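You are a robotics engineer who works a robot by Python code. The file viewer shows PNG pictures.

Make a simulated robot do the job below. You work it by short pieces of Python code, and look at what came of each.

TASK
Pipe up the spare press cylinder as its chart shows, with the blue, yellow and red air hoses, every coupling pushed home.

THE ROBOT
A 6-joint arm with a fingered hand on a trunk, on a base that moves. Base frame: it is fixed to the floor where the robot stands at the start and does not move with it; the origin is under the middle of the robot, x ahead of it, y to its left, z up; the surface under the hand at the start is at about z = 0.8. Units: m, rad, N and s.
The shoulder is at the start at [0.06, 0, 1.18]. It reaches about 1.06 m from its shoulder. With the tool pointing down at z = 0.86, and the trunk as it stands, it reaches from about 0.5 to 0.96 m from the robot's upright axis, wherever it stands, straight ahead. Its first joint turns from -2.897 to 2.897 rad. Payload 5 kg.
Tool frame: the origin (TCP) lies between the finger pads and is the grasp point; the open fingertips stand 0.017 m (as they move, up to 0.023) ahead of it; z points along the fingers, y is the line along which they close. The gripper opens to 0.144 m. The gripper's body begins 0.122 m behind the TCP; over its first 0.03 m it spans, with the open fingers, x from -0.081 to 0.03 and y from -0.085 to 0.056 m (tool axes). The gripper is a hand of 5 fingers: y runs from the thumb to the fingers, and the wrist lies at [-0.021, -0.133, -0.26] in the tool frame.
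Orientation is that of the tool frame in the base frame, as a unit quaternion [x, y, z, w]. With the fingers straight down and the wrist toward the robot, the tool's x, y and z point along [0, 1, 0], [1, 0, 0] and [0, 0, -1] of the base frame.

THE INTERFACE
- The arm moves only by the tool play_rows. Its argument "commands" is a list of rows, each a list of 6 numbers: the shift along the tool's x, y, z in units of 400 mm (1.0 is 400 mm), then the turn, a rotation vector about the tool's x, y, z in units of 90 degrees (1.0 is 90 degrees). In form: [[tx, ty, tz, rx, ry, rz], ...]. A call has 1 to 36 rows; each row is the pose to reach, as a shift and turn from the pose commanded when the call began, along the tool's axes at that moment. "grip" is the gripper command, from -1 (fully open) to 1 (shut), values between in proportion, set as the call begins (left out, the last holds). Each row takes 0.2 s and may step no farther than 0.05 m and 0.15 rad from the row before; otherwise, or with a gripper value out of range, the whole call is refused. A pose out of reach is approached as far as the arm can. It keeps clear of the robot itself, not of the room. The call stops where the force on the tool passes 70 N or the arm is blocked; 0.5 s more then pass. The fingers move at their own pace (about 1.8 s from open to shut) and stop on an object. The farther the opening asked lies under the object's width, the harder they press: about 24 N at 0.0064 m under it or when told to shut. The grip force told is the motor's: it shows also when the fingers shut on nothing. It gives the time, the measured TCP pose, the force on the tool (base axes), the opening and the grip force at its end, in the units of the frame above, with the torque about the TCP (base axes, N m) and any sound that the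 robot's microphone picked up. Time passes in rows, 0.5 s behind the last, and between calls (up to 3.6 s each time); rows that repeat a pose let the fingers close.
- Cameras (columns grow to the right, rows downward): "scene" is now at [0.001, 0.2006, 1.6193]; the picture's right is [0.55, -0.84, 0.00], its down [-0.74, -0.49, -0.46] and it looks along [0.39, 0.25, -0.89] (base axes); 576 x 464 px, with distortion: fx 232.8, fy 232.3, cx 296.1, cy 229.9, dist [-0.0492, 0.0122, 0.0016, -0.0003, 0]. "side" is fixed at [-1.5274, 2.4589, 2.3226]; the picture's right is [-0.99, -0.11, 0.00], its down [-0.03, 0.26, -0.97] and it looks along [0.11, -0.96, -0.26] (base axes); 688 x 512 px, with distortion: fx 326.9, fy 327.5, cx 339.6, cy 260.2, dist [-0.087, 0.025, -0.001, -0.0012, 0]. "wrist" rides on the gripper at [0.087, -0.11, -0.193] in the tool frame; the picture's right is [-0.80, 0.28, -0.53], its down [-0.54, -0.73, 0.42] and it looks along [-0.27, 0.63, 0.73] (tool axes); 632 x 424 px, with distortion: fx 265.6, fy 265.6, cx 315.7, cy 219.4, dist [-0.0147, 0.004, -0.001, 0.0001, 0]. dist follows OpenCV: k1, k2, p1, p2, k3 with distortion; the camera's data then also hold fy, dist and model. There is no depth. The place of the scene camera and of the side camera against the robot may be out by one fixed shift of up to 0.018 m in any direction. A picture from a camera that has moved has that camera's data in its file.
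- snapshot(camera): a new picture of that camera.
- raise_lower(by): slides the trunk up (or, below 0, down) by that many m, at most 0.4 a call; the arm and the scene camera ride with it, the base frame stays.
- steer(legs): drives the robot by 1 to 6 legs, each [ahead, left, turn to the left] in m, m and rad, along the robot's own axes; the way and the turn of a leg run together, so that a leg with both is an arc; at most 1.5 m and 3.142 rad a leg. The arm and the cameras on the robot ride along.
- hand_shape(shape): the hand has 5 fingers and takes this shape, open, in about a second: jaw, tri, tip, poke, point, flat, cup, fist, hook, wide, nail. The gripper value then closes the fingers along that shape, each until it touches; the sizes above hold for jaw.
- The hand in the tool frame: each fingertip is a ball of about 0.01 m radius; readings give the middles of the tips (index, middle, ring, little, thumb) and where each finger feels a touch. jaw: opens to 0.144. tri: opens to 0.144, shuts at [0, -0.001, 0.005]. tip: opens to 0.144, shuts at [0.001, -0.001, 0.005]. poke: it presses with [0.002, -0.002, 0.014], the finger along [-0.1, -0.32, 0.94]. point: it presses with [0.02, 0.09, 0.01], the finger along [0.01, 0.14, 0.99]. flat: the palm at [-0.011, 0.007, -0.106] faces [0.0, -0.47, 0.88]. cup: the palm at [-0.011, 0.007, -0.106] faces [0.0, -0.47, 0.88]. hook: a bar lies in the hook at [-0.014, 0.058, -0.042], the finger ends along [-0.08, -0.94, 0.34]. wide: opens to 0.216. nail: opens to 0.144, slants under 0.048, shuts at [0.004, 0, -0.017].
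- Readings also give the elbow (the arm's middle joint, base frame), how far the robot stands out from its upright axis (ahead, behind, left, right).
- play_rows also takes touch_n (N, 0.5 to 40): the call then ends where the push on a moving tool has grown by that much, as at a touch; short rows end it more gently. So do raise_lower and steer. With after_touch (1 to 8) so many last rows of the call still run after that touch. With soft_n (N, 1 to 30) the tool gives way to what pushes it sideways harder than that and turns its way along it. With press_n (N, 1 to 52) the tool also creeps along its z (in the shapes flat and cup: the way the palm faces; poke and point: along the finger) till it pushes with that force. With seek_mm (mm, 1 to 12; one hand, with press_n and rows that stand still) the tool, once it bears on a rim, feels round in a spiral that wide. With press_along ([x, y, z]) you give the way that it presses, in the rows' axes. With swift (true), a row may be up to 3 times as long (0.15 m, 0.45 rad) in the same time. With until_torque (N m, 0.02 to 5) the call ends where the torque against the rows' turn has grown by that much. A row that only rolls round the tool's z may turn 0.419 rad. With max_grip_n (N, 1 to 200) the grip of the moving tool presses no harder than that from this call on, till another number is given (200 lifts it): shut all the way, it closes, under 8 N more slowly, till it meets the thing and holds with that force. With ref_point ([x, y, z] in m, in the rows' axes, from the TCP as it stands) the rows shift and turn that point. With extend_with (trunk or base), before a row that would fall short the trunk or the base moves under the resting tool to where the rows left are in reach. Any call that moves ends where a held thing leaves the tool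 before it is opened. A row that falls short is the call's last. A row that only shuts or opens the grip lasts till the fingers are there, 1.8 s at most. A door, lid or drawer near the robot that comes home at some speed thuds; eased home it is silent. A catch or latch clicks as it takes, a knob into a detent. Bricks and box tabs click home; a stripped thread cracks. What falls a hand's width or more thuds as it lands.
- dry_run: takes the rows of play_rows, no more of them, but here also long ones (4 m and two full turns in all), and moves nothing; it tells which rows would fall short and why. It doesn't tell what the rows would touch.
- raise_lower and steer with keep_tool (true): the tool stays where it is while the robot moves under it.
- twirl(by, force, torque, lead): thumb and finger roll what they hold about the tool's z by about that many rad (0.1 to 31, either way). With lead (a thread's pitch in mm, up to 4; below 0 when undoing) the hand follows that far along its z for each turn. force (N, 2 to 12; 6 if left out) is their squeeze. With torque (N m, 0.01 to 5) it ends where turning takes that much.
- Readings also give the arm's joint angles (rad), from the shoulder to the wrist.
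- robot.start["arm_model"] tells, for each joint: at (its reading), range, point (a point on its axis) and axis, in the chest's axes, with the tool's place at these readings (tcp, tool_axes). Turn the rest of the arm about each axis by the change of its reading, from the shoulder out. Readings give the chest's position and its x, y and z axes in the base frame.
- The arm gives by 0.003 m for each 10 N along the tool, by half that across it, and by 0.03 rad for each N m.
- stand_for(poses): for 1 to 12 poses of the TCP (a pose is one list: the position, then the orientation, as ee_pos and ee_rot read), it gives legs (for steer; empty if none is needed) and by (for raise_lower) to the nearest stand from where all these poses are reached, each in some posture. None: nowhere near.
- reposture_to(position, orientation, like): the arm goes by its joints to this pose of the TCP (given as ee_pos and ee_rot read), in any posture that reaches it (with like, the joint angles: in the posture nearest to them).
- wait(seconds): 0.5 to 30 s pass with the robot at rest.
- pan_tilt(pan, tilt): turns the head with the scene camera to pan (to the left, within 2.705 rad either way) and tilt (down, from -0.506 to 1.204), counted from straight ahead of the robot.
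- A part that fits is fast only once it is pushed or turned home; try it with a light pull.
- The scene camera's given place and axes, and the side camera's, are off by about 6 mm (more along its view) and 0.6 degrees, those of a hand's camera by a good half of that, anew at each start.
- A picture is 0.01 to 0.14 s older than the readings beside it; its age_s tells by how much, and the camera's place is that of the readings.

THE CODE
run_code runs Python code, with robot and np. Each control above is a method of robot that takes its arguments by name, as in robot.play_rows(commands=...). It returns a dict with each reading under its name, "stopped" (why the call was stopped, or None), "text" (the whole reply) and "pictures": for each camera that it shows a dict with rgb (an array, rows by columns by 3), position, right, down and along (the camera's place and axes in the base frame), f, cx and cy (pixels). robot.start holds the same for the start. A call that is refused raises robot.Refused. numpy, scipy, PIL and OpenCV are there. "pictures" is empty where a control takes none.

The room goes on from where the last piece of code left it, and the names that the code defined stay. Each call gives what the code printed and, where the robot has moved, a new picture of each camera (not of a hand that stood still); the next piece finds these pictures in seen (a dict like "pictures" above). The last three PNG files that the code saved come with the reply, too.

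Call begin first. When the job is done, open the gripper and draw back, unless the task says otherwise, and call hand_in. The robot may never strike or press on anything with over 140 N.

Request:
begin()

```text
The code runs in /workdir/runs/start0.
time: 0.0
ee_pos: [-0.0025, 0.622, 0.9728]
ee_rot: [0.707, 0.708, -0.001, 0.001]
wrist_force: [-0.1, -0.6, -0.6]
ft_torque: [-0.01, -0.01, -0.01]
finger_gap: 0.144
finger_force: 0.1
shape: jaw
fingertips: [[0.0088, 0.0814, 0.0051], [-0.0163, 0.0824, 0.0058], [-0.0391, 0.0835, 0.0003], [-0.062, 0.0799, -0.0254], [0.0003, -0.0831, 0.003]]
joint angles: [-1.887, 0.717, 0.0, 1.419, -1.089, 1.543, 1.705]
elbow: [-0.0209, 0.2505, 1.4198]
trunk travel left (down, up): [-0.589, 0.001]
robot x, y, heading: [-0.0005, -0.0022, 0.004]
stands out: [0.319, 0.319, 0.727, 0.319]
chest position: [-0.0006, 0.0022, 1.1804]
chest axes: [[1.0, 0.0, 0.0009], [0.0, 1.0, -0.0023], [-0.0009, 0.0023, 1.0]]
head pan, tilt: [0.583, 1.091]
at 0 s; pictures: scene, wrist, side
```

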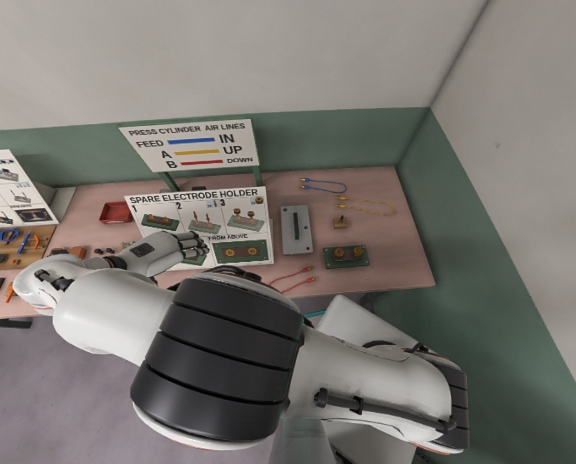

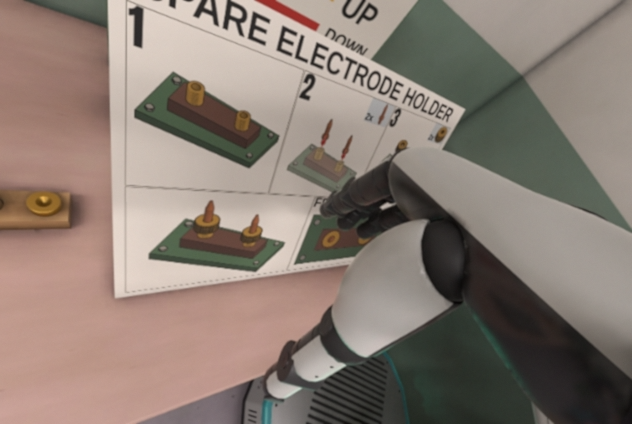

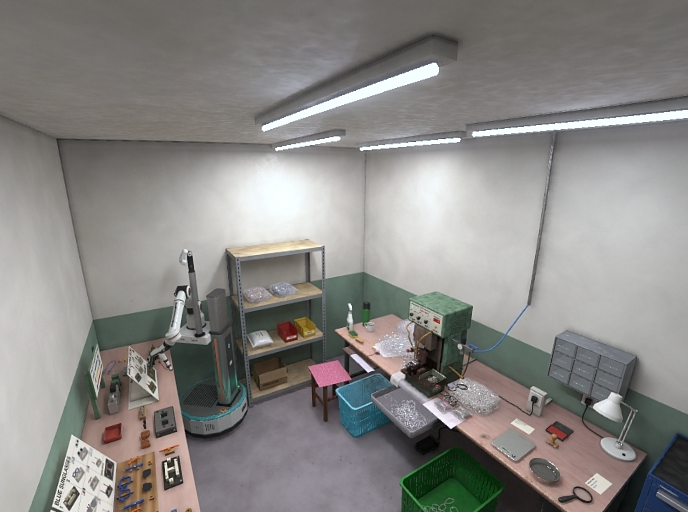

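```python
import pprint
from PIL import Image
s=robot.start
for k,v in s.items():
    if k!='pictures': print(k, ':', v)
for k,v in s['pictures'].items():
    print(k,{a:(b if a!='rgb' else b.shape) for a,b in v.items()})
im=Image.fromarray(s['pictures']['scene']['rgb'])
im.crop((100,100,440,320)).resize((1360,880),Image.LANCZOS).save('a.png')
im=Image.fromarray(s['pictures']['side']['rgb'])
im.crop((40,220,300,512)).resize((1040,1168),Image.LANCZOS).save('b.png')
```

```text
stopped : None
text : time: 0.0
ee_pos: [-0.0025, 0.622, 0.9728]
ee_rot: [0.707, 0.708, -0.001, 0.001]
wrist_force: [-0.1, -0.6, -0.6]
ft_torque: [-0.01, -0.01, -0.01]
finger_gap: 0.144
finger_force: 0.1
shape: jaw
fingertips: [[0.0088, 0.0814, 0.0051], [-0.0163, 0.0824, 0.0058], [-0.0391, 0.0835, 0.0003], [-0.062, 0.0799, -0.0254], [0.0003, -0.0831, 0.003]]
joint angles: [-1.887, 0.717, 0.0, 1.419, -1.089, 1.543, 1.705]
elbow: [-0.0209, 0.2505, 1.4198]
trunk travel left (down, up): [-0.589, 0.001]
robot x, y, heading: [-0.0005, -0.0022, 0.004]
stands out: [0.319, 0.319, 0.727, 0.319]
chest position: [-0.0006, 0.0022, 1.1804]
chest axes: [[1.0, 0.0, 0.0009], [0.0, 1.0, -0.0023], [-0.0009, 0.0023, 1.0]]
head pan, tilt: [0.583, 1.091]
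time : 0.0
ee_pos : [-0.0025, 0.622, 0.9728]
ee_rot : [0.707, 0.708, -0.001, 0.001]
wrist_force : [-0.1, -0.6, -0.6]
ft_torque : [-0.01, -0.01, -0.01]
finger_gap : 0.144
finger_force : 0.1
shape : jaw
fingertips : [[0.0088, 0.0814, 0.0051], [-0.0163, 0.0824, 0.0058], [-0.0391, 0.0835, 0.0003], [-0.062, 0.0799, -0.0254], [0.0003, -0.0831, 0.003]]
joint angles : [-1.887, 0.717, 0.0, 1.419, -1.089, 1.543, 1.705]
elbow : [-0.0209, 0.2505, 1.4198]
trunk travel left (down, up) : [-0.589, 0.001]
robot x, y, heading : [-0.0005, -0.0022, 0.004]
stands out : [0.319, 0.319, 0.727, 0.319]
chest position : [-0.0006, 0.0022, 1.1804]
chest axes : [[1.0, 0.0, 0.0009], [0.0, 1.0, -0.0023], [-0.0009, 0.0023, 1.0]]
head pan, tilt : [0.583, 1.091]
arm_model : {'at': [-1.8867, 0.71716, 0.0, 1.4193, -1.08943, 1.54287, 1.70466], 'range': [[-2.86234, 2.86234], [-1.46608, 2.05949], [0.0, 0.0], [0.03491, 2.56563], [-2.86234, 2.86234], [-2.86234, 2.86234], [-3.00197, 3.00197]], 'point': [[0.0609, -0.0023, -0.1714], [0.061, -0.0027, 0.0002], [0.0394, 0.0634, 0.0803], [-0.0202, 0.2458, 0.2417], [-0.0611, 0.3711, 0.2047], [-0.1344, 0.5953, 0.0557], [-0.0923, 0.5955, -0.0002]], 'axis': [[-0.0009, 0.0023, -1.0], [-0.9505, -0.3106, 0.0001], [0.0, 0.0, 0.0], [-0.9505, -0.3106, 0.0001], [-0.2627, 0.8037, -0.534], [-0.3852, -0.1122, -0.916], [0.6011, 0.0028, -0.7992]], 'slides': [False, False, False, False, False, False, False], 'tcp': [-0.0013, 0.6176, -0.2045], 'tool_axes': [[0.0001, 1.0, 0.0036], [1.0, -0.0001, -0.0009], [-0.0009, 0.0036, -1.0]]}
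scene {'position': array([1.0000e-03, 2.0060e-01, 1.6193e+00]), 'right': array([ 0.5501, -0.8351,  0.0024]), 'down': array([-0.7404, -0.489 , -0.4612]), 'along': array([ 0.3863,  0.2519, -0.8873]), 'f': 232.8, 'cx': 296.1, 'cy': 229.9, 'fy': 232.3, 'dist': array([-0.0492,  0.0122,  0.0016, -0.0003,  0.    ]), 'model': 'radial', 'age_s': 0.104, 'rgb': (464, 576, 3)}
wrist {'position': array([-0.1122,  0.7091,  1.1648]), 'right': array([ 0.2851, -0.7966,  0.533 ]), 'down': array([-0.7251, -0.5429, -0.4236]), 'along': array([ 0.6268, -0.2657, -0.7325]), 'f': 265.6, 'cx': 315.7, 'cy': 219.4, 'fy': 265.6, 'dist': array([-0.0147,  0.004 , -0.001 ,  0.0001,  0.    ]), 'model': 'radial', 'age_s': 0.121, 'rgb': (424, 632, 3)}
side {'position': array([-1.5274,  2.4589,  2.3226]), 'right': array([-0.9935, -0.1139,  0.    ]), 'down': array([-0.0296,  0.2585, -0.9656]), 'along': array([ 0.11  , -0.9593, -0.2602]), 'f': 326.9, 'cx': 339.6, 'cy': 260.2, 'fy': 327.5, 'dist': array([-0.087 ,  0.025 , -0.001 , -0.0012,  0.    ]), 'model': 'radial', 'age_s': 0.102, 'rgb': (512, 688, 3)}
at 0 s; pictures: a.png, b.png
```

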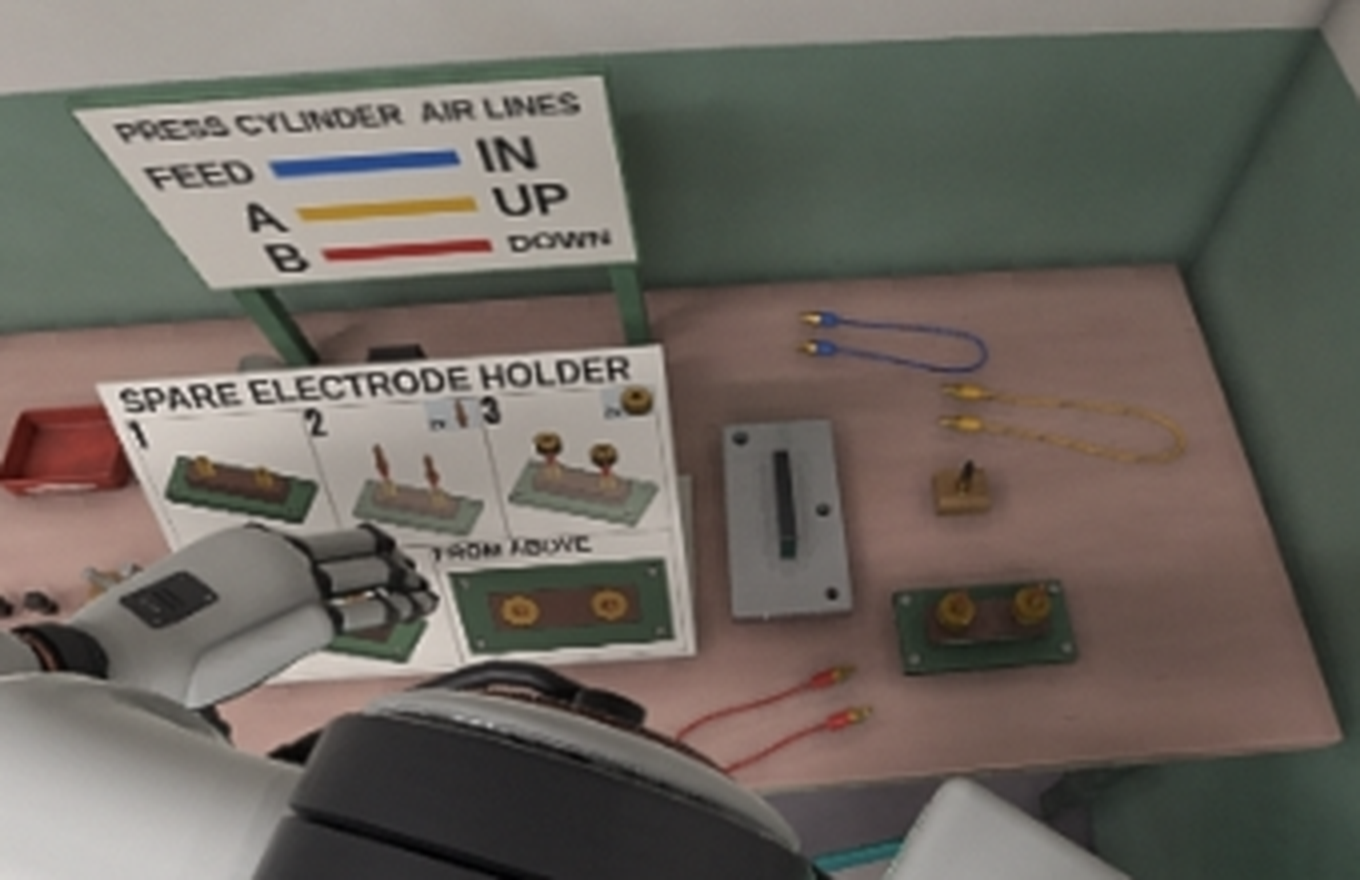

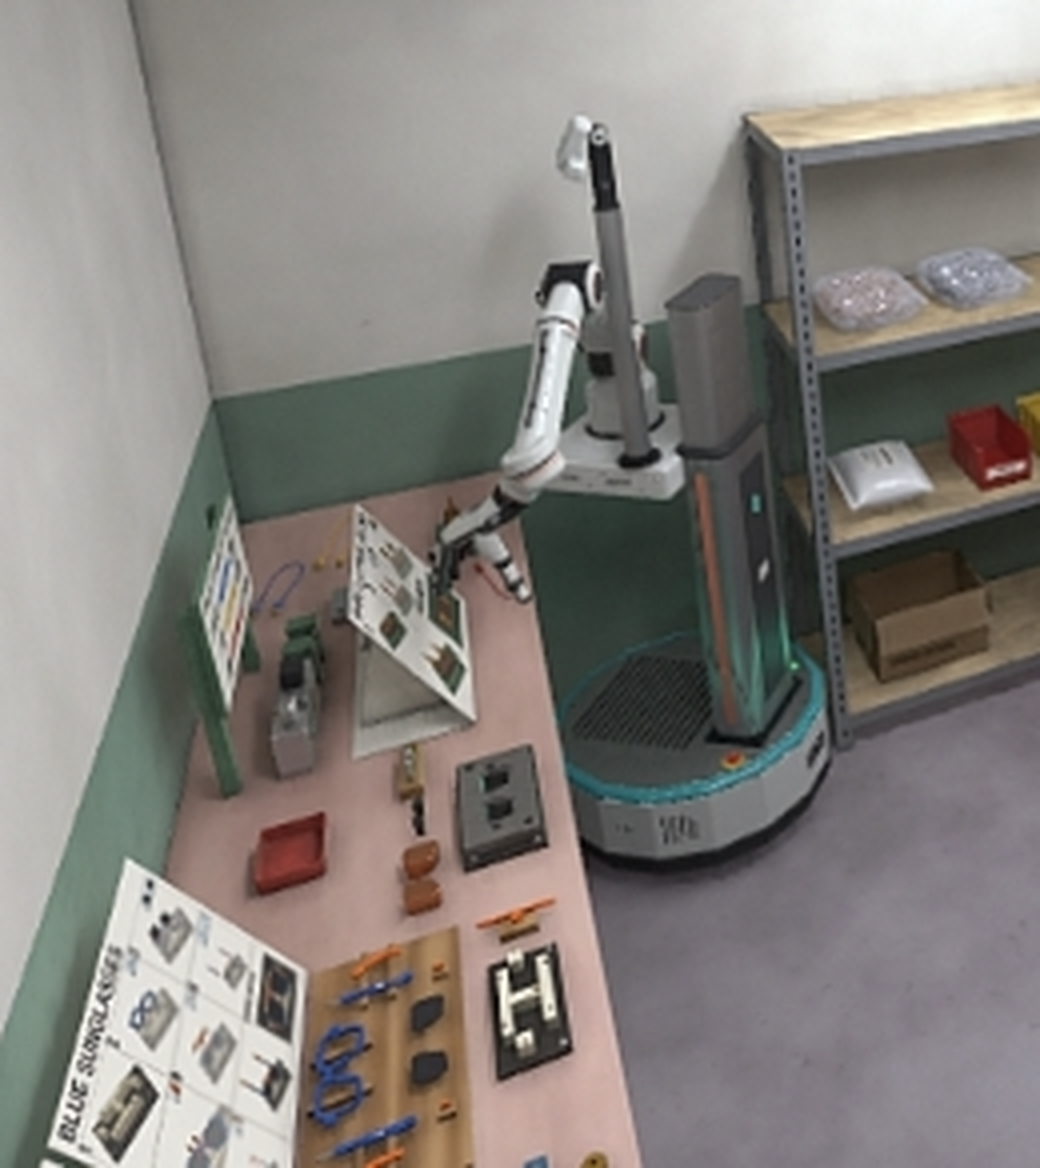

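```python
import cv2
from scipy.spatial.transform import Rotation as Rot
np.set_printoptions(precision=4,suppress=True,linewidth=150)
def K(p): return np.array([[p['f'],0,p['cx']],[0,p.get('fy',p['f']),p['cy']],[0,0,1.]])
def RC(p): return np.array([p['right'],p['down'],p['along']],float).T
def ray(p,uv):
    u=cv2.undistortPointsIter(np.array(uv,float).reshape(-1,1,2),K(p),np.array(p['dist'],float),None,None,(3,100,1e-9)).reshape(-1,2)
    d=np.c_[u,np.ones(len(u))]@RC(p).T
    d/=np.linalg.norm(d,axis=1)[:,None]
    return d[0] if np.ndim(uv)==1 else d
def onz(p,uv,z=0.8):
    d=ray(p,uv); o=np.array(p['position'])
    t=(z-o[2])/d[...,2]
    return o+d*np.asarray(t)[...,None]
def proj(p,X):
    X=np.array(X,float); 
    c=(X.reshape(-1,3)-p['position'])@RC(p)
    uv,_=cv2.projectPoints(c,np.zeros(3),np.zeros(3),K(p),np.array(p['dist'],float))
    uv=uv.reshape(-1,2)
    return uv[0] if X.ndim==1 else uv
def tri(obs):
    A=np.zeros((3,3));b=np.zeros(3)
    for p,uv in obs:
        d=ray(p,uv);M=np.eye(3)-np.outer(d,d);A+=M;b+=M@p['position']
    X=np.linalg.solve(A,b)
    return X,[np.round(proj(p,X)-uv,1) for p,uv in obs]
def crop(p,box,sc,name,grid=True):
    from PIL import ImageDraw
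    x0,y0,x1,y1=[int(b) for b in box]
    im=Image.fromarray(p['rgb']).crop((x0,y0,x1,y1)).resize(((x1-x0)*sc,(y1-y0)*sc),Image.BICUBIC)
    if grid:
        d=ImageDraw.Draw(im)
        st=10 if sc>=5 else 20
        if sc<=2: st=50
        for x in range((x0//st+1)*st,x1,st):
            X=(x-x0+0.5)*sc; d.line([X,0,X,8],fill=(255,255,0)); d.text((X+2,8),str(x),fill=(255,255,0))
        for y in range((y0//st+1)*st,y1,st):
            Y=(y-y0+0.5)*sc; d.line([0,Y,8,Y],fill=(255,255,0)); d.text((10,Y-5),str(y),fill=(255,255,0))
    im.save(name); return im
S0=s['pictures']['scene'];D0=s['pictures']['side'];W0=s['pictures']['wrist']
def c2(x,y): return (100+x/4-.4,100+y/4-.4)
for n,xy in dict(back_r=(1178,265),front_r=(1340,742),front_m=(760,790),back_l=(0,335),blue1=(820,319),blue2=(820,348),blueU=(985,355),yel1=(965,391),yel2=(965,424),yelU=(1185,440),red1=(830,677),red2=(845,718),signBR=(695,655),signBL=(270,685),legR=(640,345),tray=(60,470),plate=(790,520)).items():
    print(n,onz(S0,c2(*xy)))
def c3(x,y): return (40+x/4-.4,220+y/4-.4)
for n,xy in dict(cyl_near=(295,778),cyl_far=(305,660),signnear_back=(355,757),signnear_front=(476,720),leg=(230,797),blueU=(297,565),corner=(232,524),edge=(640,1160),edge2=(540,600)).items():
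    print(n,onz(D0,c3(*xy)))
print('sign top R',tri([(S0,c2(662,346)),(D0,c3(358,505))]))
print('sign top L',tri([(S0,c2(97,384)),(D0,c3(348,612))]))
print('chart top R',tri([(S0,c2(603,76)),(D0,c3(230,497))]))
print('chart top L',tri([(S0,c2(73,109)),(D0,c3(198,600))]))
print('chart bot L',tri([(S0,c2(212,289)),(D0,c3(228,712))]))
```

```text
back_r [0.8971 0.2357 0.8   ]
front_r [ 0.4455 -0.1053  0.8   ]
front_m [0.1263 0.3077 0.8   ]
back_l [0.0641 1.3176 0.8   ]
blue1 [0.5928 0.5424 0.8   ]
blue2 [0.5583 0.5205 0.8   ]
blueU [0.6508 0.3642 0.8   ]
yel1 [0.5956 0.3597 0.8   ]
yel2 [0.5581 0.3396 0.8   ]
yelU [0.6696 0.1365 0.8   ]
red1 [0.2457 0.3113 0.8   ]
red2 [0.2208 0.2798 0.8   ]
signBR [0.1949 0.4266 0.8   ]
signBL [-0.0455  0.7358  0.8   ]
legR [0.4524 0.6885 0.8   ]
tray [-0.0098  1.1016  0.8   ]
plate [0.361  0.4306 0.8   ]
cyl_near [0.1598 0.919  0.8   ]
cyl_far [0.3842 0.6319 0.8   ]
signnear_back [0.0965 0.8563 0.8   ]
signnear_front [-0.0487  0.7348  0.8   ]
leg [0.2324 0.9763 0.8   ]
blueU [0.6508 0.3421 0.8   ]
corner [0.9292 0.2166 0.8   ]
edge [-0.7431  1.4366  0.8   ]
edge2 [0.0545 0.3762 0.8   ]
sign top R (array([0.3094, 0.512 , 1.0704]), [array([-0.1,  0.7]), array([-0.3, -0.1])])
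sign top L (array([0.0577, 0.8394, 1.0771]), [array([ 0.1, -1. ]), array([0.5, 0.2])])
chart top R (array([0.4412, 0.6557, 1.1561]), [array([-0.1,  1.2]), array([-0.4, -0.3])])
chart top L (array([0.1997, 0.9679, 1.1663]), [array([-0. , -1.3]), array([0.6, 0.3])])
chart bot L (array([0.1978, 0.9697, 0.9638]), [array([ 0. , -0.4]), array([0.3, 0.1])])
at 0 s; pictures: none, as the robot has not moved
```

```python
TH=np.arctan2(0.61,0.792)
Bm=Rot.from_euler('z',TH).as_matrix()   # bench->base
def B(X): return np.array(X,float)@Bm     # base->bench
def W(X): return np.array(X,float)@Bm.T   # bench->base
st={'r':s}
def upd(r):
    st['r']=r; return r
def pose(r=None):
    r=r or st['r']; return np.array(r['ee_pos'],float),Rot.from_quat(r['ee_rot']).as_matrix()
def show(r=None):
    r=r or st['r'];p,R=pose(r)
    print('stop:',r.get('stopped'),'| t',r['time'],'| bench pos',B(p),'| F',B(r['wrist_force']).round(1),'T',B(r['ft_torque']).round(2),'| gap',r['finger_gap'],r['finger_force'])
    print('   axes(bench) x',B(R[:,0]).round(3),'y',B(R[:,1]).round(3),'z',B(R[:,2]).round(3),'q',r['joint angles'])
def mkrows(way,step=0.03,rstep=0.1,start=None):
    p0,R0=start or pose(); rows=[];pa,Ra=p0,R0
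    for p,R in way:
        if R is None: R=Ra
        if p is None: p=pa
        p=np.array(p,float)
        rv=Rot.from_matrix(Ra.T@R).as_rotvec()
        n=max(1,int(np.ceil(max(np.linalg.norm(p-pa)/step,np.linalg.norm(rv)/rstep)-1e-9)))
        for i in range(1,n+1):
            pi=pa+(p-pa)*i/n;Ri=Ra@Rot.from_rotvec(rv*i/n).as_matrix()
            rows.append(list(R0.T@(pi-p0)/0.4)+list(Rot.from_matrix(R0.T@Ri).as_rotvec()/(np.pi/2)))
        pa,Ra=p,R
    return [[float(x) for x in r] for r in rows]
def go(way,step=0.03,rstep=0.1,quiet=False,**kw):
    rows=mkrows(way,step,rstep)
    assert len(rows)<=36,len(rows)
    r=upd(robot.play_rows(commands=rows,**kw))
    if not quiet: show(r)
    return r
def dry(way,step=0.1,rstep=0.3):
    r=robot.dry_run(commands=mkrows(way,step,rstep)); return r
p,R=pose()
d=dry([(p+[0,0,0.28],R)]);print(d)
r=go([(p+[0,0,0.28],R)])
print(r['text'])
```

```text
{'stopped': None, 'text': "would fall short: row 1, 2, 3 (row 1: the arm would meet the robot's body; short by 0.088 m and 0.0 rad; no clear posture reaches the last pose from here; it does with the base -0.071 m ahead and 0.071 to the left; it does with the tool turned by [0.0, 0.262, 0.0] rad about the base axes; with extend_with the robot looks for a place from which the rows are in reach)\nfingertips at the last pose, as now bent (base frame): [[0.079, 0.629, 1.248], [0.08, 0.604, 1.247], [0.081, 0.581, 1.253], [0.078, 0.559, 1.279], [-0.085, 0.62, 1.25]]", 'would fall short': "row 1, 2, 3 (row 1: the arm would meet the robot's body; short by 0.088 m and 0.0 rad; no clear posture reaches the last pose from here; it does with the base -0.071 m ahead and 0.071 to the left; it does with the tool turned by [0.0, 0.262, 0.0] rad about the base axes; with extend_with the robot looks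 for a place from which the rows are in reach)", 'fingertips at the last pose, as now bent (base frame)': [[0.079, 0.629, 1.248], [0.08, 0.604, 1.247], [0.081, 0.581, 1.253], [0.078, 0.559, 1.279], [-0.085, 0.62, 1.25]], 'pictures': {}}
stop: None | t 1.4 | bench pos [0.3772 0.4929 0.9773] | F [ 0.2 -0.4  0.2] T [ 0.05 -0.01 -0.03] | gap 0.144 0.0
   axes(bench) x [ 0.609  0.793 -0.003] y [ 0.793 -0.609  0.003] z [ 0.001 -0.004 -1.   ] q [-1.887, 0.705, 0.0, 1.424, -1.093, 1.552, 1.696]
time: 1.4
ee_pos: [-0.0019, 0.6207, 0.9773]
ee_rot: [0.707, 0.708, 0.0, 0.002]
wrist_force: [0.4, -0.2, 0.2]
ft_torque: [0.05, 0.02, -0.03]
finger_gap: 0.144
finger_force: 0.0
shape: jaw
fingertips: [[0.0088, 0.0814, 0.0051], [-0.0163, 0.0824, 0.0058], [-0.0391, 0.0835, 0.0003], [-0.062, 0.0799, -0.0254], [0.0003, -0.0831, 0.003]]
joint angles: [-1.887, 0.705, 0.0, 1.424, -1.093, 1.552, 1.696]
elbow: [-0.0208, 0.2426, 1.4246]
out of reach, approached as far as the arm can: row 1 (row 1: the arm would meet the robot's body; short by 0.021 m and 0.0 rad)
joints allow a turn about the tool's z of: [2.269, 0.0]
trunk travel left (down, up): [-0.589, 0.001]
robot x, y, heading: [-0.0005, -0.0022, 0.004]
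stands out: [0.319, 0.319, 0.726, 0.319]
chest position: [-0.0006, 0.0021, 1.1804]
chest axes: [[1.0, 0.0, 0.0009], [0.0, 1.0, -0.0022], [-0.0009, 0.0022, 1.0]]
head pan, tilt: [0.583, 1.091]
at 1 s; pictures: scene, wrist, side
```

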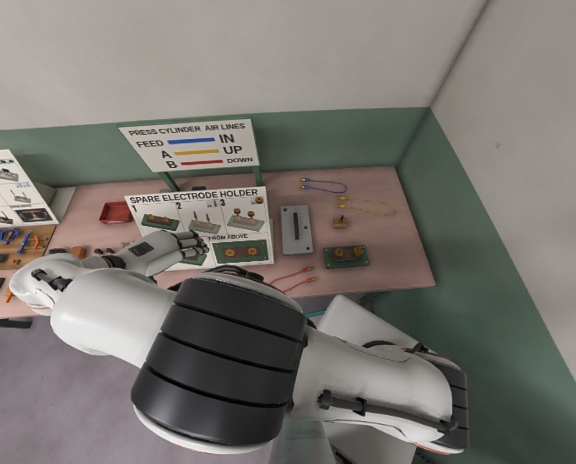

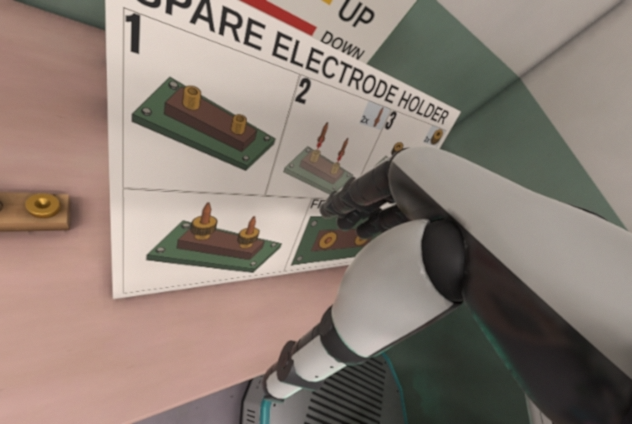

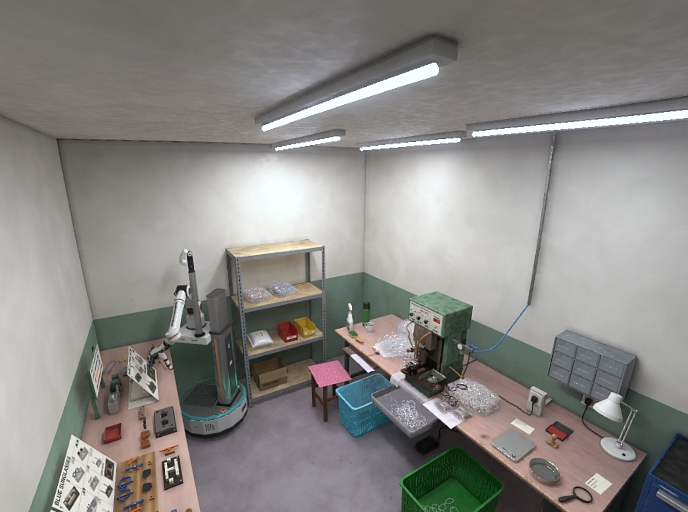

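```python
AM=s['arm_model']
q0=np.array(AM['at']);PT=np.array(AM['point']);AX=np.array(AM['axis']);RNG=np.array(AM['range'])
tcp0=np.array(AM['tcp']);TA0=np.array(AM['tool_axes']).T
JI=[0,1,3,4,5,6]
def chest(r=None):
    r=r or st['r']; return np.array(r['chest position'],float),np.array(r['chest axes'],float).T
def fk(q,ch=None):
    c,C=ch or chest()
    R=np.eye(3);t=np.zeros(3);pts=[]
    for i in JI:
        pts.append(R@PT[i]+t)
        Ri=Rot.from_rotvec(AX[i]/np.linalg.norm(AX[i])*(q[i]-q0[i])).as_matrix()
        t=t+R@(PT[i]-Ri@PT[i]);R=R@Ri
    return c+C@(R@tcp0+t),C@R@TA0,np.array([c+C@x for x in pts])
from scipy.optimize import least_squares
def ik(p,R,qi,ch=None):
    def full(x):
        q=np.zeros(7);q[JI]=x;return q
    def f(x):
        pp,RR,_=fk(full(x),ch)
        return np.r_[pp-p,0.3*Rot.from_matrix(RR.T@R).as_rotvec()]
    lo,hi=RNG[JI,0],RNG[JI,1]
    o=least_squares(f,np.clip(np.array(qi)[JI],lo+1e-3,hi-1e-3),bounds=(lo,hi),max_nfev=60)
    return full(o.x),np.linalg.norm(o.fun)
print(fk(r['joint angles']),pose())
print(fk(np.zeros(7)))
p,R=pose()
for dv in [(0,-0.15,0.1),(0,-0.2,0.25),(-0.03,-0.3,0.28),(0,0.1,0.25)]:
    print(dv,dry([(p+W(dv),R)],step=0.04)['text'][:400])
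```

```text
(array([-0.001 ,  0.6176,  0.9806]), array([[-0.0007,  1.    ,  0.0016],
       [ 1.    ,  0.0006,  0.0007],
       [ 0.0007,  0.0016, -1.    ]]), array([[ 0.0605, -0.0006,  1.0091],
       [ 0.0604, -0.0006,  1.1807],
       [-0.0202,  0.2456,  1.4247],
       [-0.0612,  0.3711,  1.3884],
       [-0.1347,  0.596 ,  1.2406],
       [-0.0925,  0.596 ,  1.1848]])) (array([-0.0019,  0.6207,  0.9773]), array([[-0.0014,  1.    ,  0.0028],
       [ 1.    ,  0.0014, -0.0028],
       [-0.0028,  0.0028, -1.    ]]))
(array([0.1107, 0.0208, 2.2326]), array([[ 0.0002, -0.7986,  0.6019],
       [ 1.    ,  0.0001, -0.0001],
       [-0.    ,  0.6019,  0.7986]]), array([[ 0.0605, -0.0006,  1.0091],
       [ 0.0605, -0.0005,  1.1807],
       [ 0.0996, -0.0005,  1.5344],
       [ 0.0606, -0.0006,  1.6656],
       [ 0.0606, -0.0006,  1.9446],
       [ 0.0606, -0.0006,  2.0146]]))
(0, -0.15, 0.1) would fall short: row 1, 2, 3, 4, 5 (row 1: the arm would meet the robot's body; short by 0.036 m and 0.0 rad; another posture of the arm reaches the last pose; with extend_with the robot looks for a place from which the rows are in reach)
fingertips at the last pose, as now bent (base frame): [[0.171, 0.511, 1.074], [0.172, 0.486, 1.073], [0.173, 0.463, 1.079], [0.17, 0.441, 1.105], [0.007, 0.502
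(0, -0.2, 0.25) would fall short: row 1, 2, 3, 4, 5, 6, 7, 8, 9 (row 1: the arm would meet the robot's body; short by 0.036 m and 0.0 rad; another posture of the arm reaches the last pose; with extend_with the robot looks for a place from which the rows are in reach)
fingertips at the last pose, as now bent (base frame): [[0.202, 0.471, 1.224], [0.203, 0.446, 1.223], [0.204, 0.423, 1.229], [0.201, 0.401, 1.255], 
(-0.03, -0.3, 0.28) would fall short: row 1, 2, 3, 4, 5, 6, 7, 8, 9, 10, 11 (row 1: the arm would meet the robot's body; short by 0.038 m and 0.0 rad; another posture of the arm reaches the last pose; with extend_with the robot looks for a place from which the rows are in reach)
fingertips at the last pose, as now bent (base frame): [[0.239, 0.373, 1.253], [0.24, 0.348, 1.252], [0.241, 0.325, 1.258], [0.238, 0.303, 1
(0, 0.1, 0.25) would fall short: row 1, 2, 3, 4, 5, 6, 7 (row 1: the arm would meet the robot's body; short by 0.034 m and 0.0 rad; no clear posture reaches the last pose from here; it does with the base -0.141 m ahead and 0.141 to the left; with extend_with the robot looks for a place from which the rows are in reach)
fingertips at the last pose, as now bent (base frame): [[0.019, 0.709, 1.225], [0.02, 0.684, 1
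at 1 s; pictures: scene, wrist, side
```

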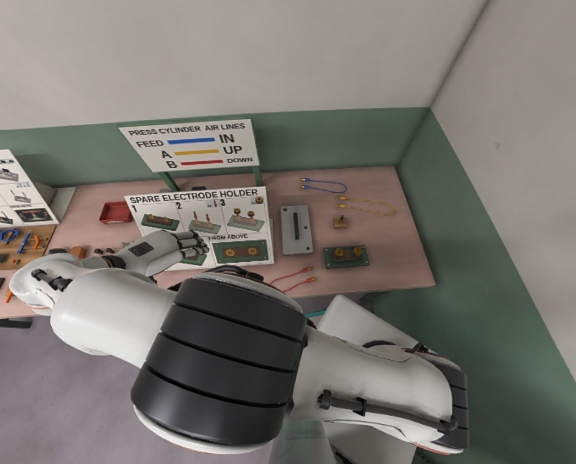

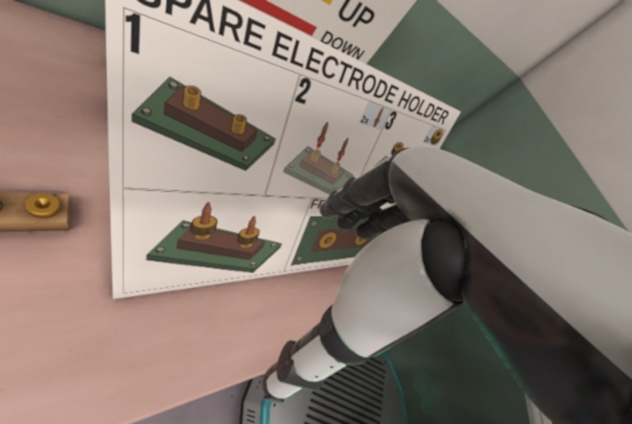

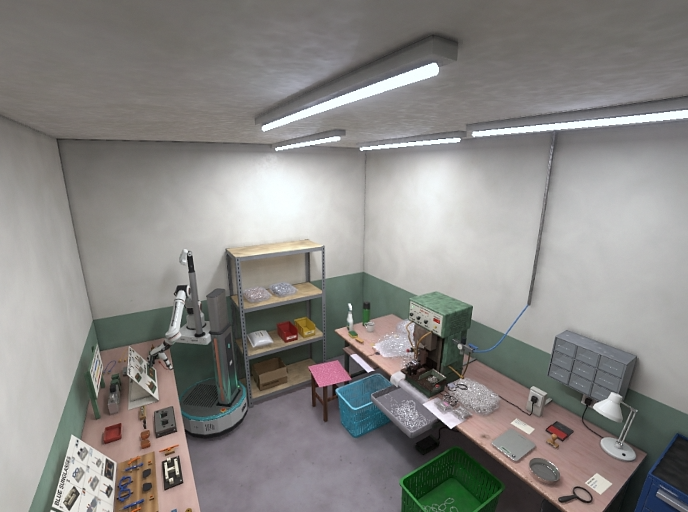

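```python
def jway(qs,n=6):
    qc=np.array(st['r']['joint angles']);pc,Rc,_=fk(qc);pm,Rm=pose();way=[]
    for q in qs:
        for i in range(1,n+1):
            pp,RR,_=fk(qc+(np.array(q)-qc)*i/n); way.append((pp+(pm-pc),RR@Rc.T@Rm))
        qc=np.array(q)
    return way
qc=np.array(st['r']['joint angles'])
for j in JI:
    for sg in (-1,1):
        q=qc.copy();q[j]+=0.3*sg
        print(j,sg,dry(jway([q]))['text'].split('\n')[0][:150])
```

```text
0 -1 would fall short: row 1, 2, 3, 4, 5, 6 (row 1: the arm would meet the robot's body; short by 0.03 m and 0.052 rad; no clear posture reaches the last p
0 1 every row is in reach
1 -1 would fall short: row 1, 2, 3, 4, 5, 6 (row 1: the arm would meet the robot's body; short by 0.031 m and 0.052 rad; no clear posture reaches the last 
1 1 every row is in reach
3 -1 would fall short: row 5, 6 (row 5: the arm would meet the robot's body; short by 0.017 m and 0.035 rad; another posture of the arm reaches the last po
3 1 every row is in reach
4 -1 every row is in reach
4 1 every row is in reach
5 -1 every row is in reach
5 1 every row is in reach
6 -1 every row is in reach
6 1 every row is in reach
at 1 s; pictures: scene, wrist, side
```

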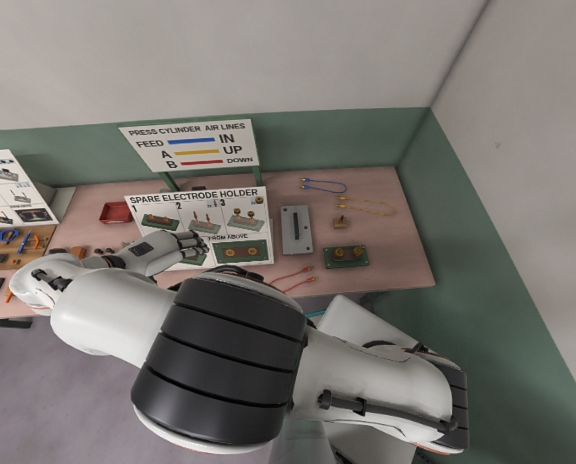

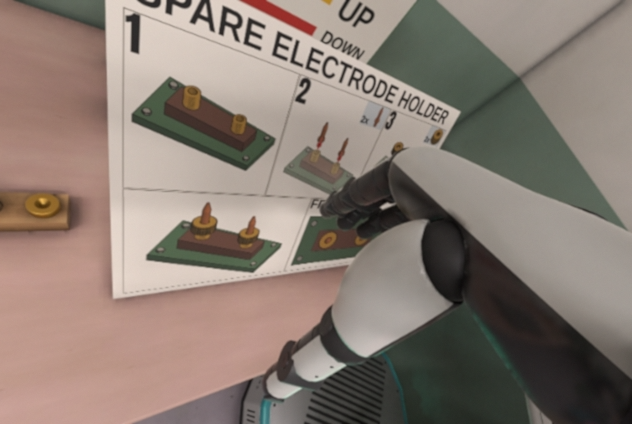

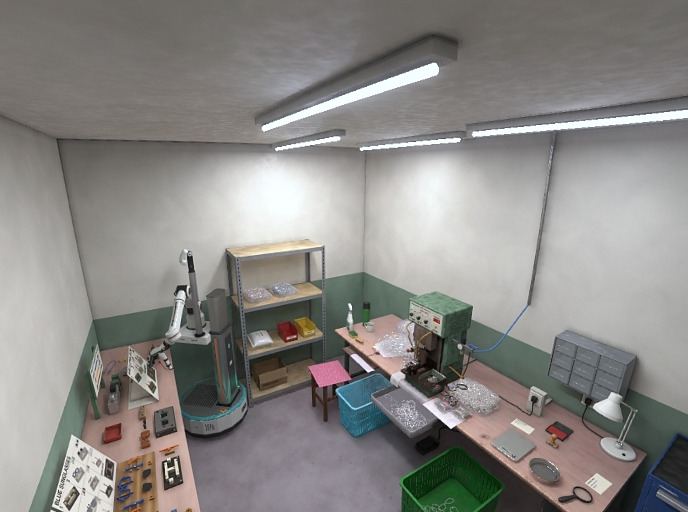

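```python
crop(D0,(150,280,420,470),5,'a.png')
for n,uv in dict(shelfL=c3(843,745),shelfR=(324,378),stool=(326,421),stool2=(313,405),basket=(355,437),base=c3(700,865)).items():
    print(n,B(onz(D0,uv,0.0)))
for n,xy in dict(back_r=(1178,265),front_r=(1340,742),front_m=(760,790),back_l=(0,335),signBR=(695,655),signBL=(270,685)).items():
    print(n,B(onz(S0,c2(*xy))))
for n,xy in dict(edge=(640,1160),edge2=(540,600),signnear_back=(355,757),signnear_front=(476,720),cyl_near=(295,778),leg=(230,797)).items():
    print(n,B(onz(D0,c3(*xy))))
print(B([0.3094, 0.512 , 1.0704]),B([0.0577, 0.8394, 1.0771]),B([0.4412, 0.6557, 1.1561]),B([0.1997, 0.9679, 1.1663]))
```

```text
shelfL [-0.3665 -0.0052  0.    ]
shelfR [-1.2588 -0.046   0.    ]
stool [-0.9402  0.582   0.    ]
stool2 [-0.9359  0.3093  0.    ]
basket [-1.0687  0.8995  0.    ]
base [0.0444 0.2376 0.    ]
back_r [ 0.8545 -0.3606  0.8   ]
front_r [ 0.2887 -0.3553  0.8   ]
front_m [0.2878 0.1667 0.8   ]
back_l [0.8548 1.0047 0.8   ]
signBR [0.4147 0.219  0.8   ]
signBL [0.413  0.6107 0.8   ]
edge [0.2879 1.5915 0.8   ]
edge2 [0.2727 0.2649 0.8   ]
signnear_back [0.599  0.6195 0.8   ]
signnear_front [0.4098 0.6119 0.8   ]
cyl_near [0.6874 0.6305 0.8   ]
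leg [0.7798 0.6317 0.8   ]
[0.5575 0.2168 1.0704] [0.5579 0.6298 1.0771] [0.7496 0.2503 1.1561] [0.7488 0.645  1.1663]
at 1 s; pictures: a.png
```

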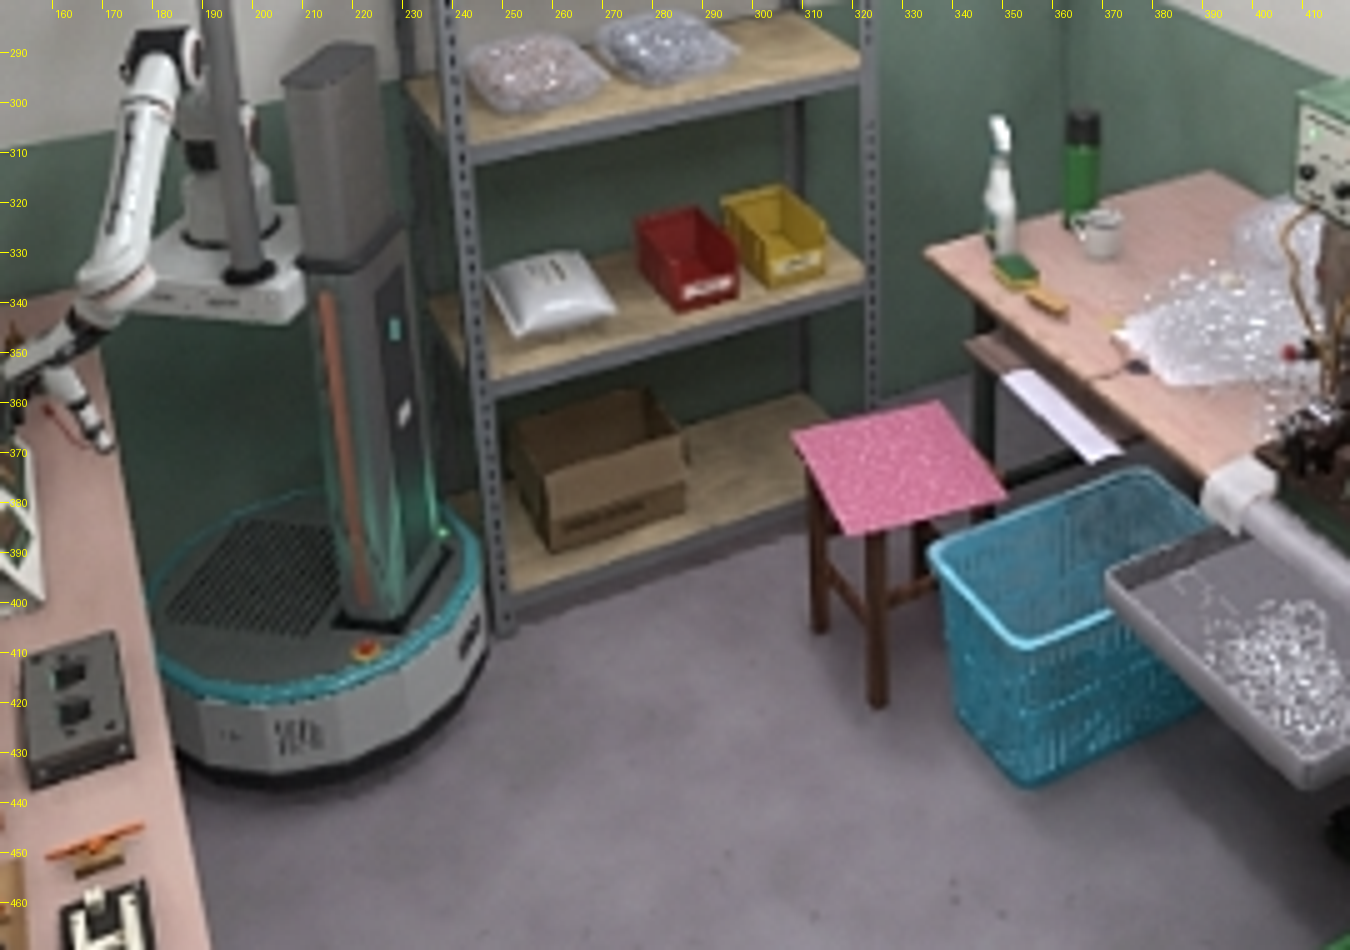

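```python
def seg(a,b,r,n=None):
    a=np.array(a,float);b=np.array(b,float);n=n or max(2,int(np.linalg.norm(b-a)/(r*0.7))+1)
    return [np.r_[a+(b-a)*t,r] for t in np.linspace(0,1,n)]
def handsph(tips=None):
    tips=np.array(tips if tips is not None else st['r']['fingertips'])
    S=[]
    kn=[(0.012,0.045,-0.088),(-0.014,0.047,-0.087),(-0.038,0.043,-0.09),(-0.06,0.034,-0.095)]
    for k,t in zip(kn,tips[:4]):
        k=np.array(k);L=np.linalg.norm(t-k);m=(k+t)/2
        d=(t-k)/L;nrm=np.array([0,d[2],-d[1]]);m=m+nrm*max(0.008,np.sqrt(max(0,0.056**2-(L/2)**2))*0.8)
        S+=seg(k,m,0.013)+seg(m,t,0.011)
    S+=seg((0,-0.05,-0.11),(0,min(-0.05,tips[4][1]),-0.055),0.022)+seg((0,min(-0.05,tips[4][1]),-0.055),tips[4],0.012)
    for x in (-0.052,-0.022,0.005):
        S+=seg((x,0.025,-0.105),(x,-0.045,-0.15),0.03)
    S+=seg((-0.021,-0.06,-0.165),(-0.021,-0.133,-0.26),0.045)
    S+=seg((0.087,-0.11,-0.193),(0.03,-0.1,-0.2),0.028)
    return np.array(S)
def boxd(P,lo,hi):
    q=np.maximum(np.array(lo)-P,P-np.array(hi));return np.linalg.norm(np.maximum(q,0),axis=1)+np.minimum(q.max(1),0)
def polyd(P2,V):
    V=np.array(V);d=np.full(len(P2),1e9);ins=np.ones(len(P2),bool)
    for i in range(len(V)):
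        a,b=V[i],V[(i+1)%len(V)];e=b-a;t=np.clip((P2-a)@e/(e@e),0,1)
        d=np.minimum(d,np.linalg.norm(P2-a-t[:,None]*e,axis=1));ins&=(e[0]*(P2[:,1]-a[1])-e[1]*(P2[:,0]-a[0]))>=0
    return np.where(ins,-d,d)
SIGN=dict(V=[(0.41,0.8),(0.602,0.8),(0.562,1.078),(0.555,1.078)],b=(0.212,0.63))
def signd(P):
    d2=polyd(P[:,[0,2]],SIGN['V']);db=np.maximum(SIGN['b'][0]-P[:,1],P[:,1]-SIGN['b'][1])
    return np.where((d2<0)&(db<0),np.maximum(d2,db),np.hypot(np.maximum(d2,0),np.maximum(db,0)))
OBS={'sign':signd,
 'chart':lambda P:boxd(P,(0.746,0.24,0.95),(0.79,0.65,1.18)),
 'legR':lambda P:boxd(P,(0.755,0.24,0.8),(0.79,0.28,0.96)),
 'legL':lambda P:boxd(P,(0.755,0.61,0.8),(0.79,0.65,0.96)),
 'bench':lambda P:boxd(P,(0.285,-0.37,0.74),(0.86,3,0.8)),
 'wall':lambda P:0.865-P[:,0],'wallR':lambda P:P[:,1]+0.375,
 'shelf':lambda P:boxd(P,(-1.3,-0.4,0),(-0.35,0.01,1.6))}
def spheres(p,R,pts=None,H=None):
    H=handsph() if H is None else H
    P=H[:,:3]@R.T+p;r=H[:,3]
    if pts is not None:
        A=np.array(seg(pts[1],pts[2],0.075)+seg(pts[2],pts[3],0.07)+seg(pts[3],pts[4],0.055))
        P=np.r_[P,A[:,:3]];r=np.r_[r,A[:,3]]
    return B(P),r
def clear(p,R,pts=None,H=None):
    P,r=spheres(p,R,pts,H)
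    return {k:float(np.min(f(P)-r)) for k,f in OBS.items()}
def check(way,H=None,verbose=True,step=0.02):
    p0,R0=pose();rows=mkrows(way,step,0.06);q=np.array(st['r']['joint angles']);mn={};err=0
    for rw in rows:
        p=p0+R0@np.array(rw[:3])*0.4;R=R0@Rot.from_rotvec(np.array(rw[3:])*np.pi/2).as_matrix()
        q,e=ik(p,R,q);err=max(err,e);c=clear(p,R,fk(q)[2],H)
        for k in c: mn[k]=min(mn.get(k,9),c[k])
    if verbose: print('min clear',{k:round(v,3) for k,v in mn.items() if v<0.15},'ikerr',round(err,4),'q end',q.round(2))
    return mn,err,q
print(clear(*pose(),fk(qc)[2]))
q1=qc.copy();q1[5]=0.7;q1[3]=1.3
q2=np.array([-1.6,0.5,0,1.15,-1.0,0.7,1.7])
q3=np.array([-1.05,0.3,0,1.3,-0.6,1.0,1.7])
for q in (q1,q2,q3):
    p_,R_,pts=fk(q);print(B(p_),B(R_.T),{k:round(v,3) for k,v in clear(p_,R_,pts).items()})
way=jway([q1,q2,q3],8);check(way);print(dry(way,0.05,0.15)['text'])
```

```text
{'sign': 0.035778729176446034, 'chart': 0.28443712248410363, 'legR': 0.3410169424488861, 'legL': 0.3360212677607113, 'bench': 0.1607789236422913, 'wall': 0.4034371224841036, 'wallR': 0.26266937134211954, 'shelf': 0.32248602009974403}
[0.4015 0.7208 1.0752] [[-0.1476  0.8934  0.4244]
 [ 0.9884  0.1177  0.0961]
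 [ 0.0359  0.4337 -0.9004]] {'sign': 0.057, 'chart': 0.244, 'legR': 0.467, 'legL': 0.278, 'bench': 0.253, 'wall': 0.363, 'wallR': 0.263, 'shelf': 0.322}
[0.6104 0.6205 1.3373] [[ 0.0554  0.6989  0.7131]
 [ 0.9589 -0.2364  0.1572]
 [ 0.2784  0.6751 -0.6832]] {'sign': 0.234, 'chart': 0.143, 'legR': 0.443, 'legL': 0.359, 'bench': 0.374, 'wall': 0.164, 'wallR': 0.263, 'shelf': 0.322}
[0.7649 0.2315 1.334 ] [[ 0.7261  0.1212  0.6769]
 [ 0.4885 -0.7836 -0.3838]
 [ 0.4839  0.6093 -0.6282]] {'sign': 0.269, 'chart': 0.112, 'legR': 0.314, 'legL': 0.499, 'bench': 0.374, 'wall': 0.041, 'wallR': 0.263, 'shelf': 0.323}
min clear {'sign': 0.013, 'chart': 0.089, 'wall': 0.038} ikerr 0.0 q end [-1.05  0.31  0.    1.3  -0.61  1.    1.7 ]
would fall short: row 5, 6, 7, 8, 9, 10, 11, 12, 13, 14, 15, 16, 17, 18, 19, 20, 21, 22, 23, 24, 25, 26, 27, 28, 29, 30 (row 5: the arm would meet the robot's body; short by 0.025 m and 0.087 rad; another posture of the arm reaches the last pose; with extend_with the robot looks for a place from which the rows are in reach)
fingertips at the last pose, as now bent (base frame): [[0.539, 0.634, 1.303], [0.528, 0.621, 1.285], [0.517, 0.604, 1.273], [0.503, 0.573, 1.276], [0.393, 0.681, 1.362]]
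at 1 s; pictures: scene, wrist, side
```

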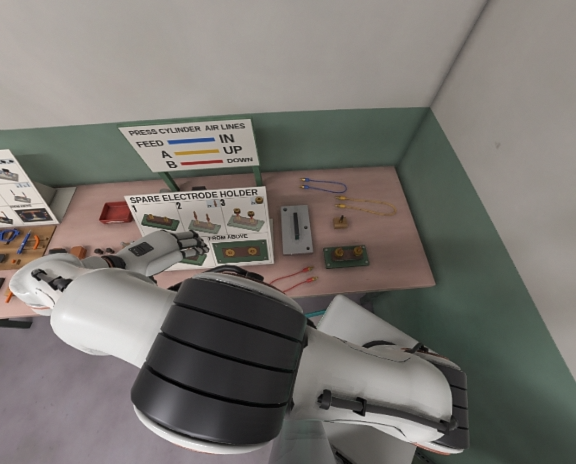

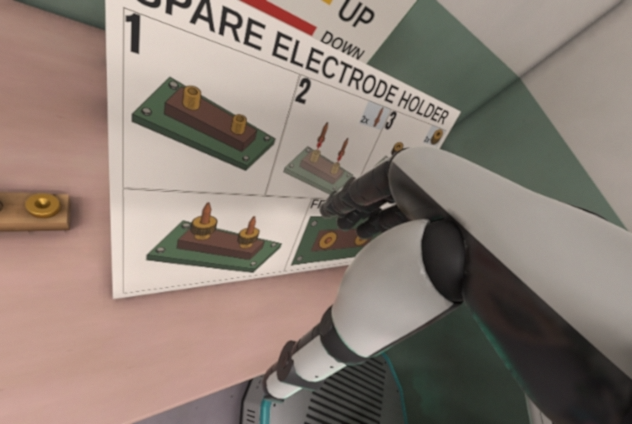

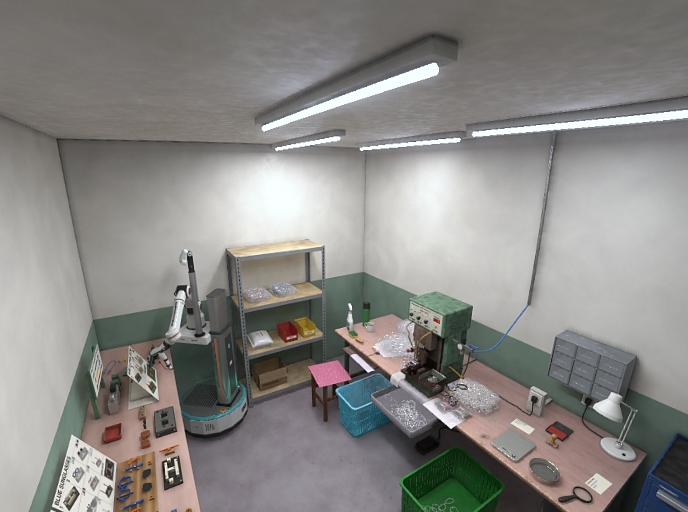

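```python
r=upd(robot.steer(legs=[[0,0,float(TH)]],keep_tool=True));show();print(r['text'])
```

```text
stop: None | t 7.3 | bench pos [0.3791 0.4921 0.9781] | F [-0.9  0.2 -0.6] T [ 0.04 -0.03  0.  ] | gap 0.144 0.1
   axes(bench) x [ 0.608  0.794 -0.003] y [ 0.794 -0.608 -0.   ] z [-0.002 -0.002 -1.   ] q [-1.227, 0.606, 0.0, 1.592, -1.077, 1.478, 1.761]
time: 7.3
ee_pos: [-0.0, 0.6212, 0.9781]
ee_rot: [0.706, 0.708, -0.001, 0.001]
wrist_force: [-0.8, -0.4, -0.6]
ft_torque: [0.05, 0.0, 0.0]
finger_gap: 0.144
finger_force: 0.1
shape: jaw
fingertips: [[0.0088, 0.0814, 0.0051], [-0.0163, 0.0824, 0.0058], [-0.0391, 0.0835, 0.0003], [-0.062, 0.0799, -0.0254], [0.0003, -0.0831, 0.003]]
joint angles: [-1.227, 0.606, 0.0, 1.592, -1.077, 1.478, 1.761]
elbow: [-0.023, 0.26, 1.4489]
trunk travel left (down, up): [-0.589, 0.001]
robot x, y, heading: [-0.0048, 0.0019, 0.66]
stands out: [0.463, 0.319, 0.657, 0.319]
chest position: [-0.0008, 0.0017, 1.1804]
chest axes: [[0.7941, 0.6078, -0.0003], [-0.6078, 0.7941, -0.0021], [-0.001, 0.0018, 1.0]]
head pan, tilt: [0.583, 1.091]
at 7 s; pictures: scene, wrist, side
```

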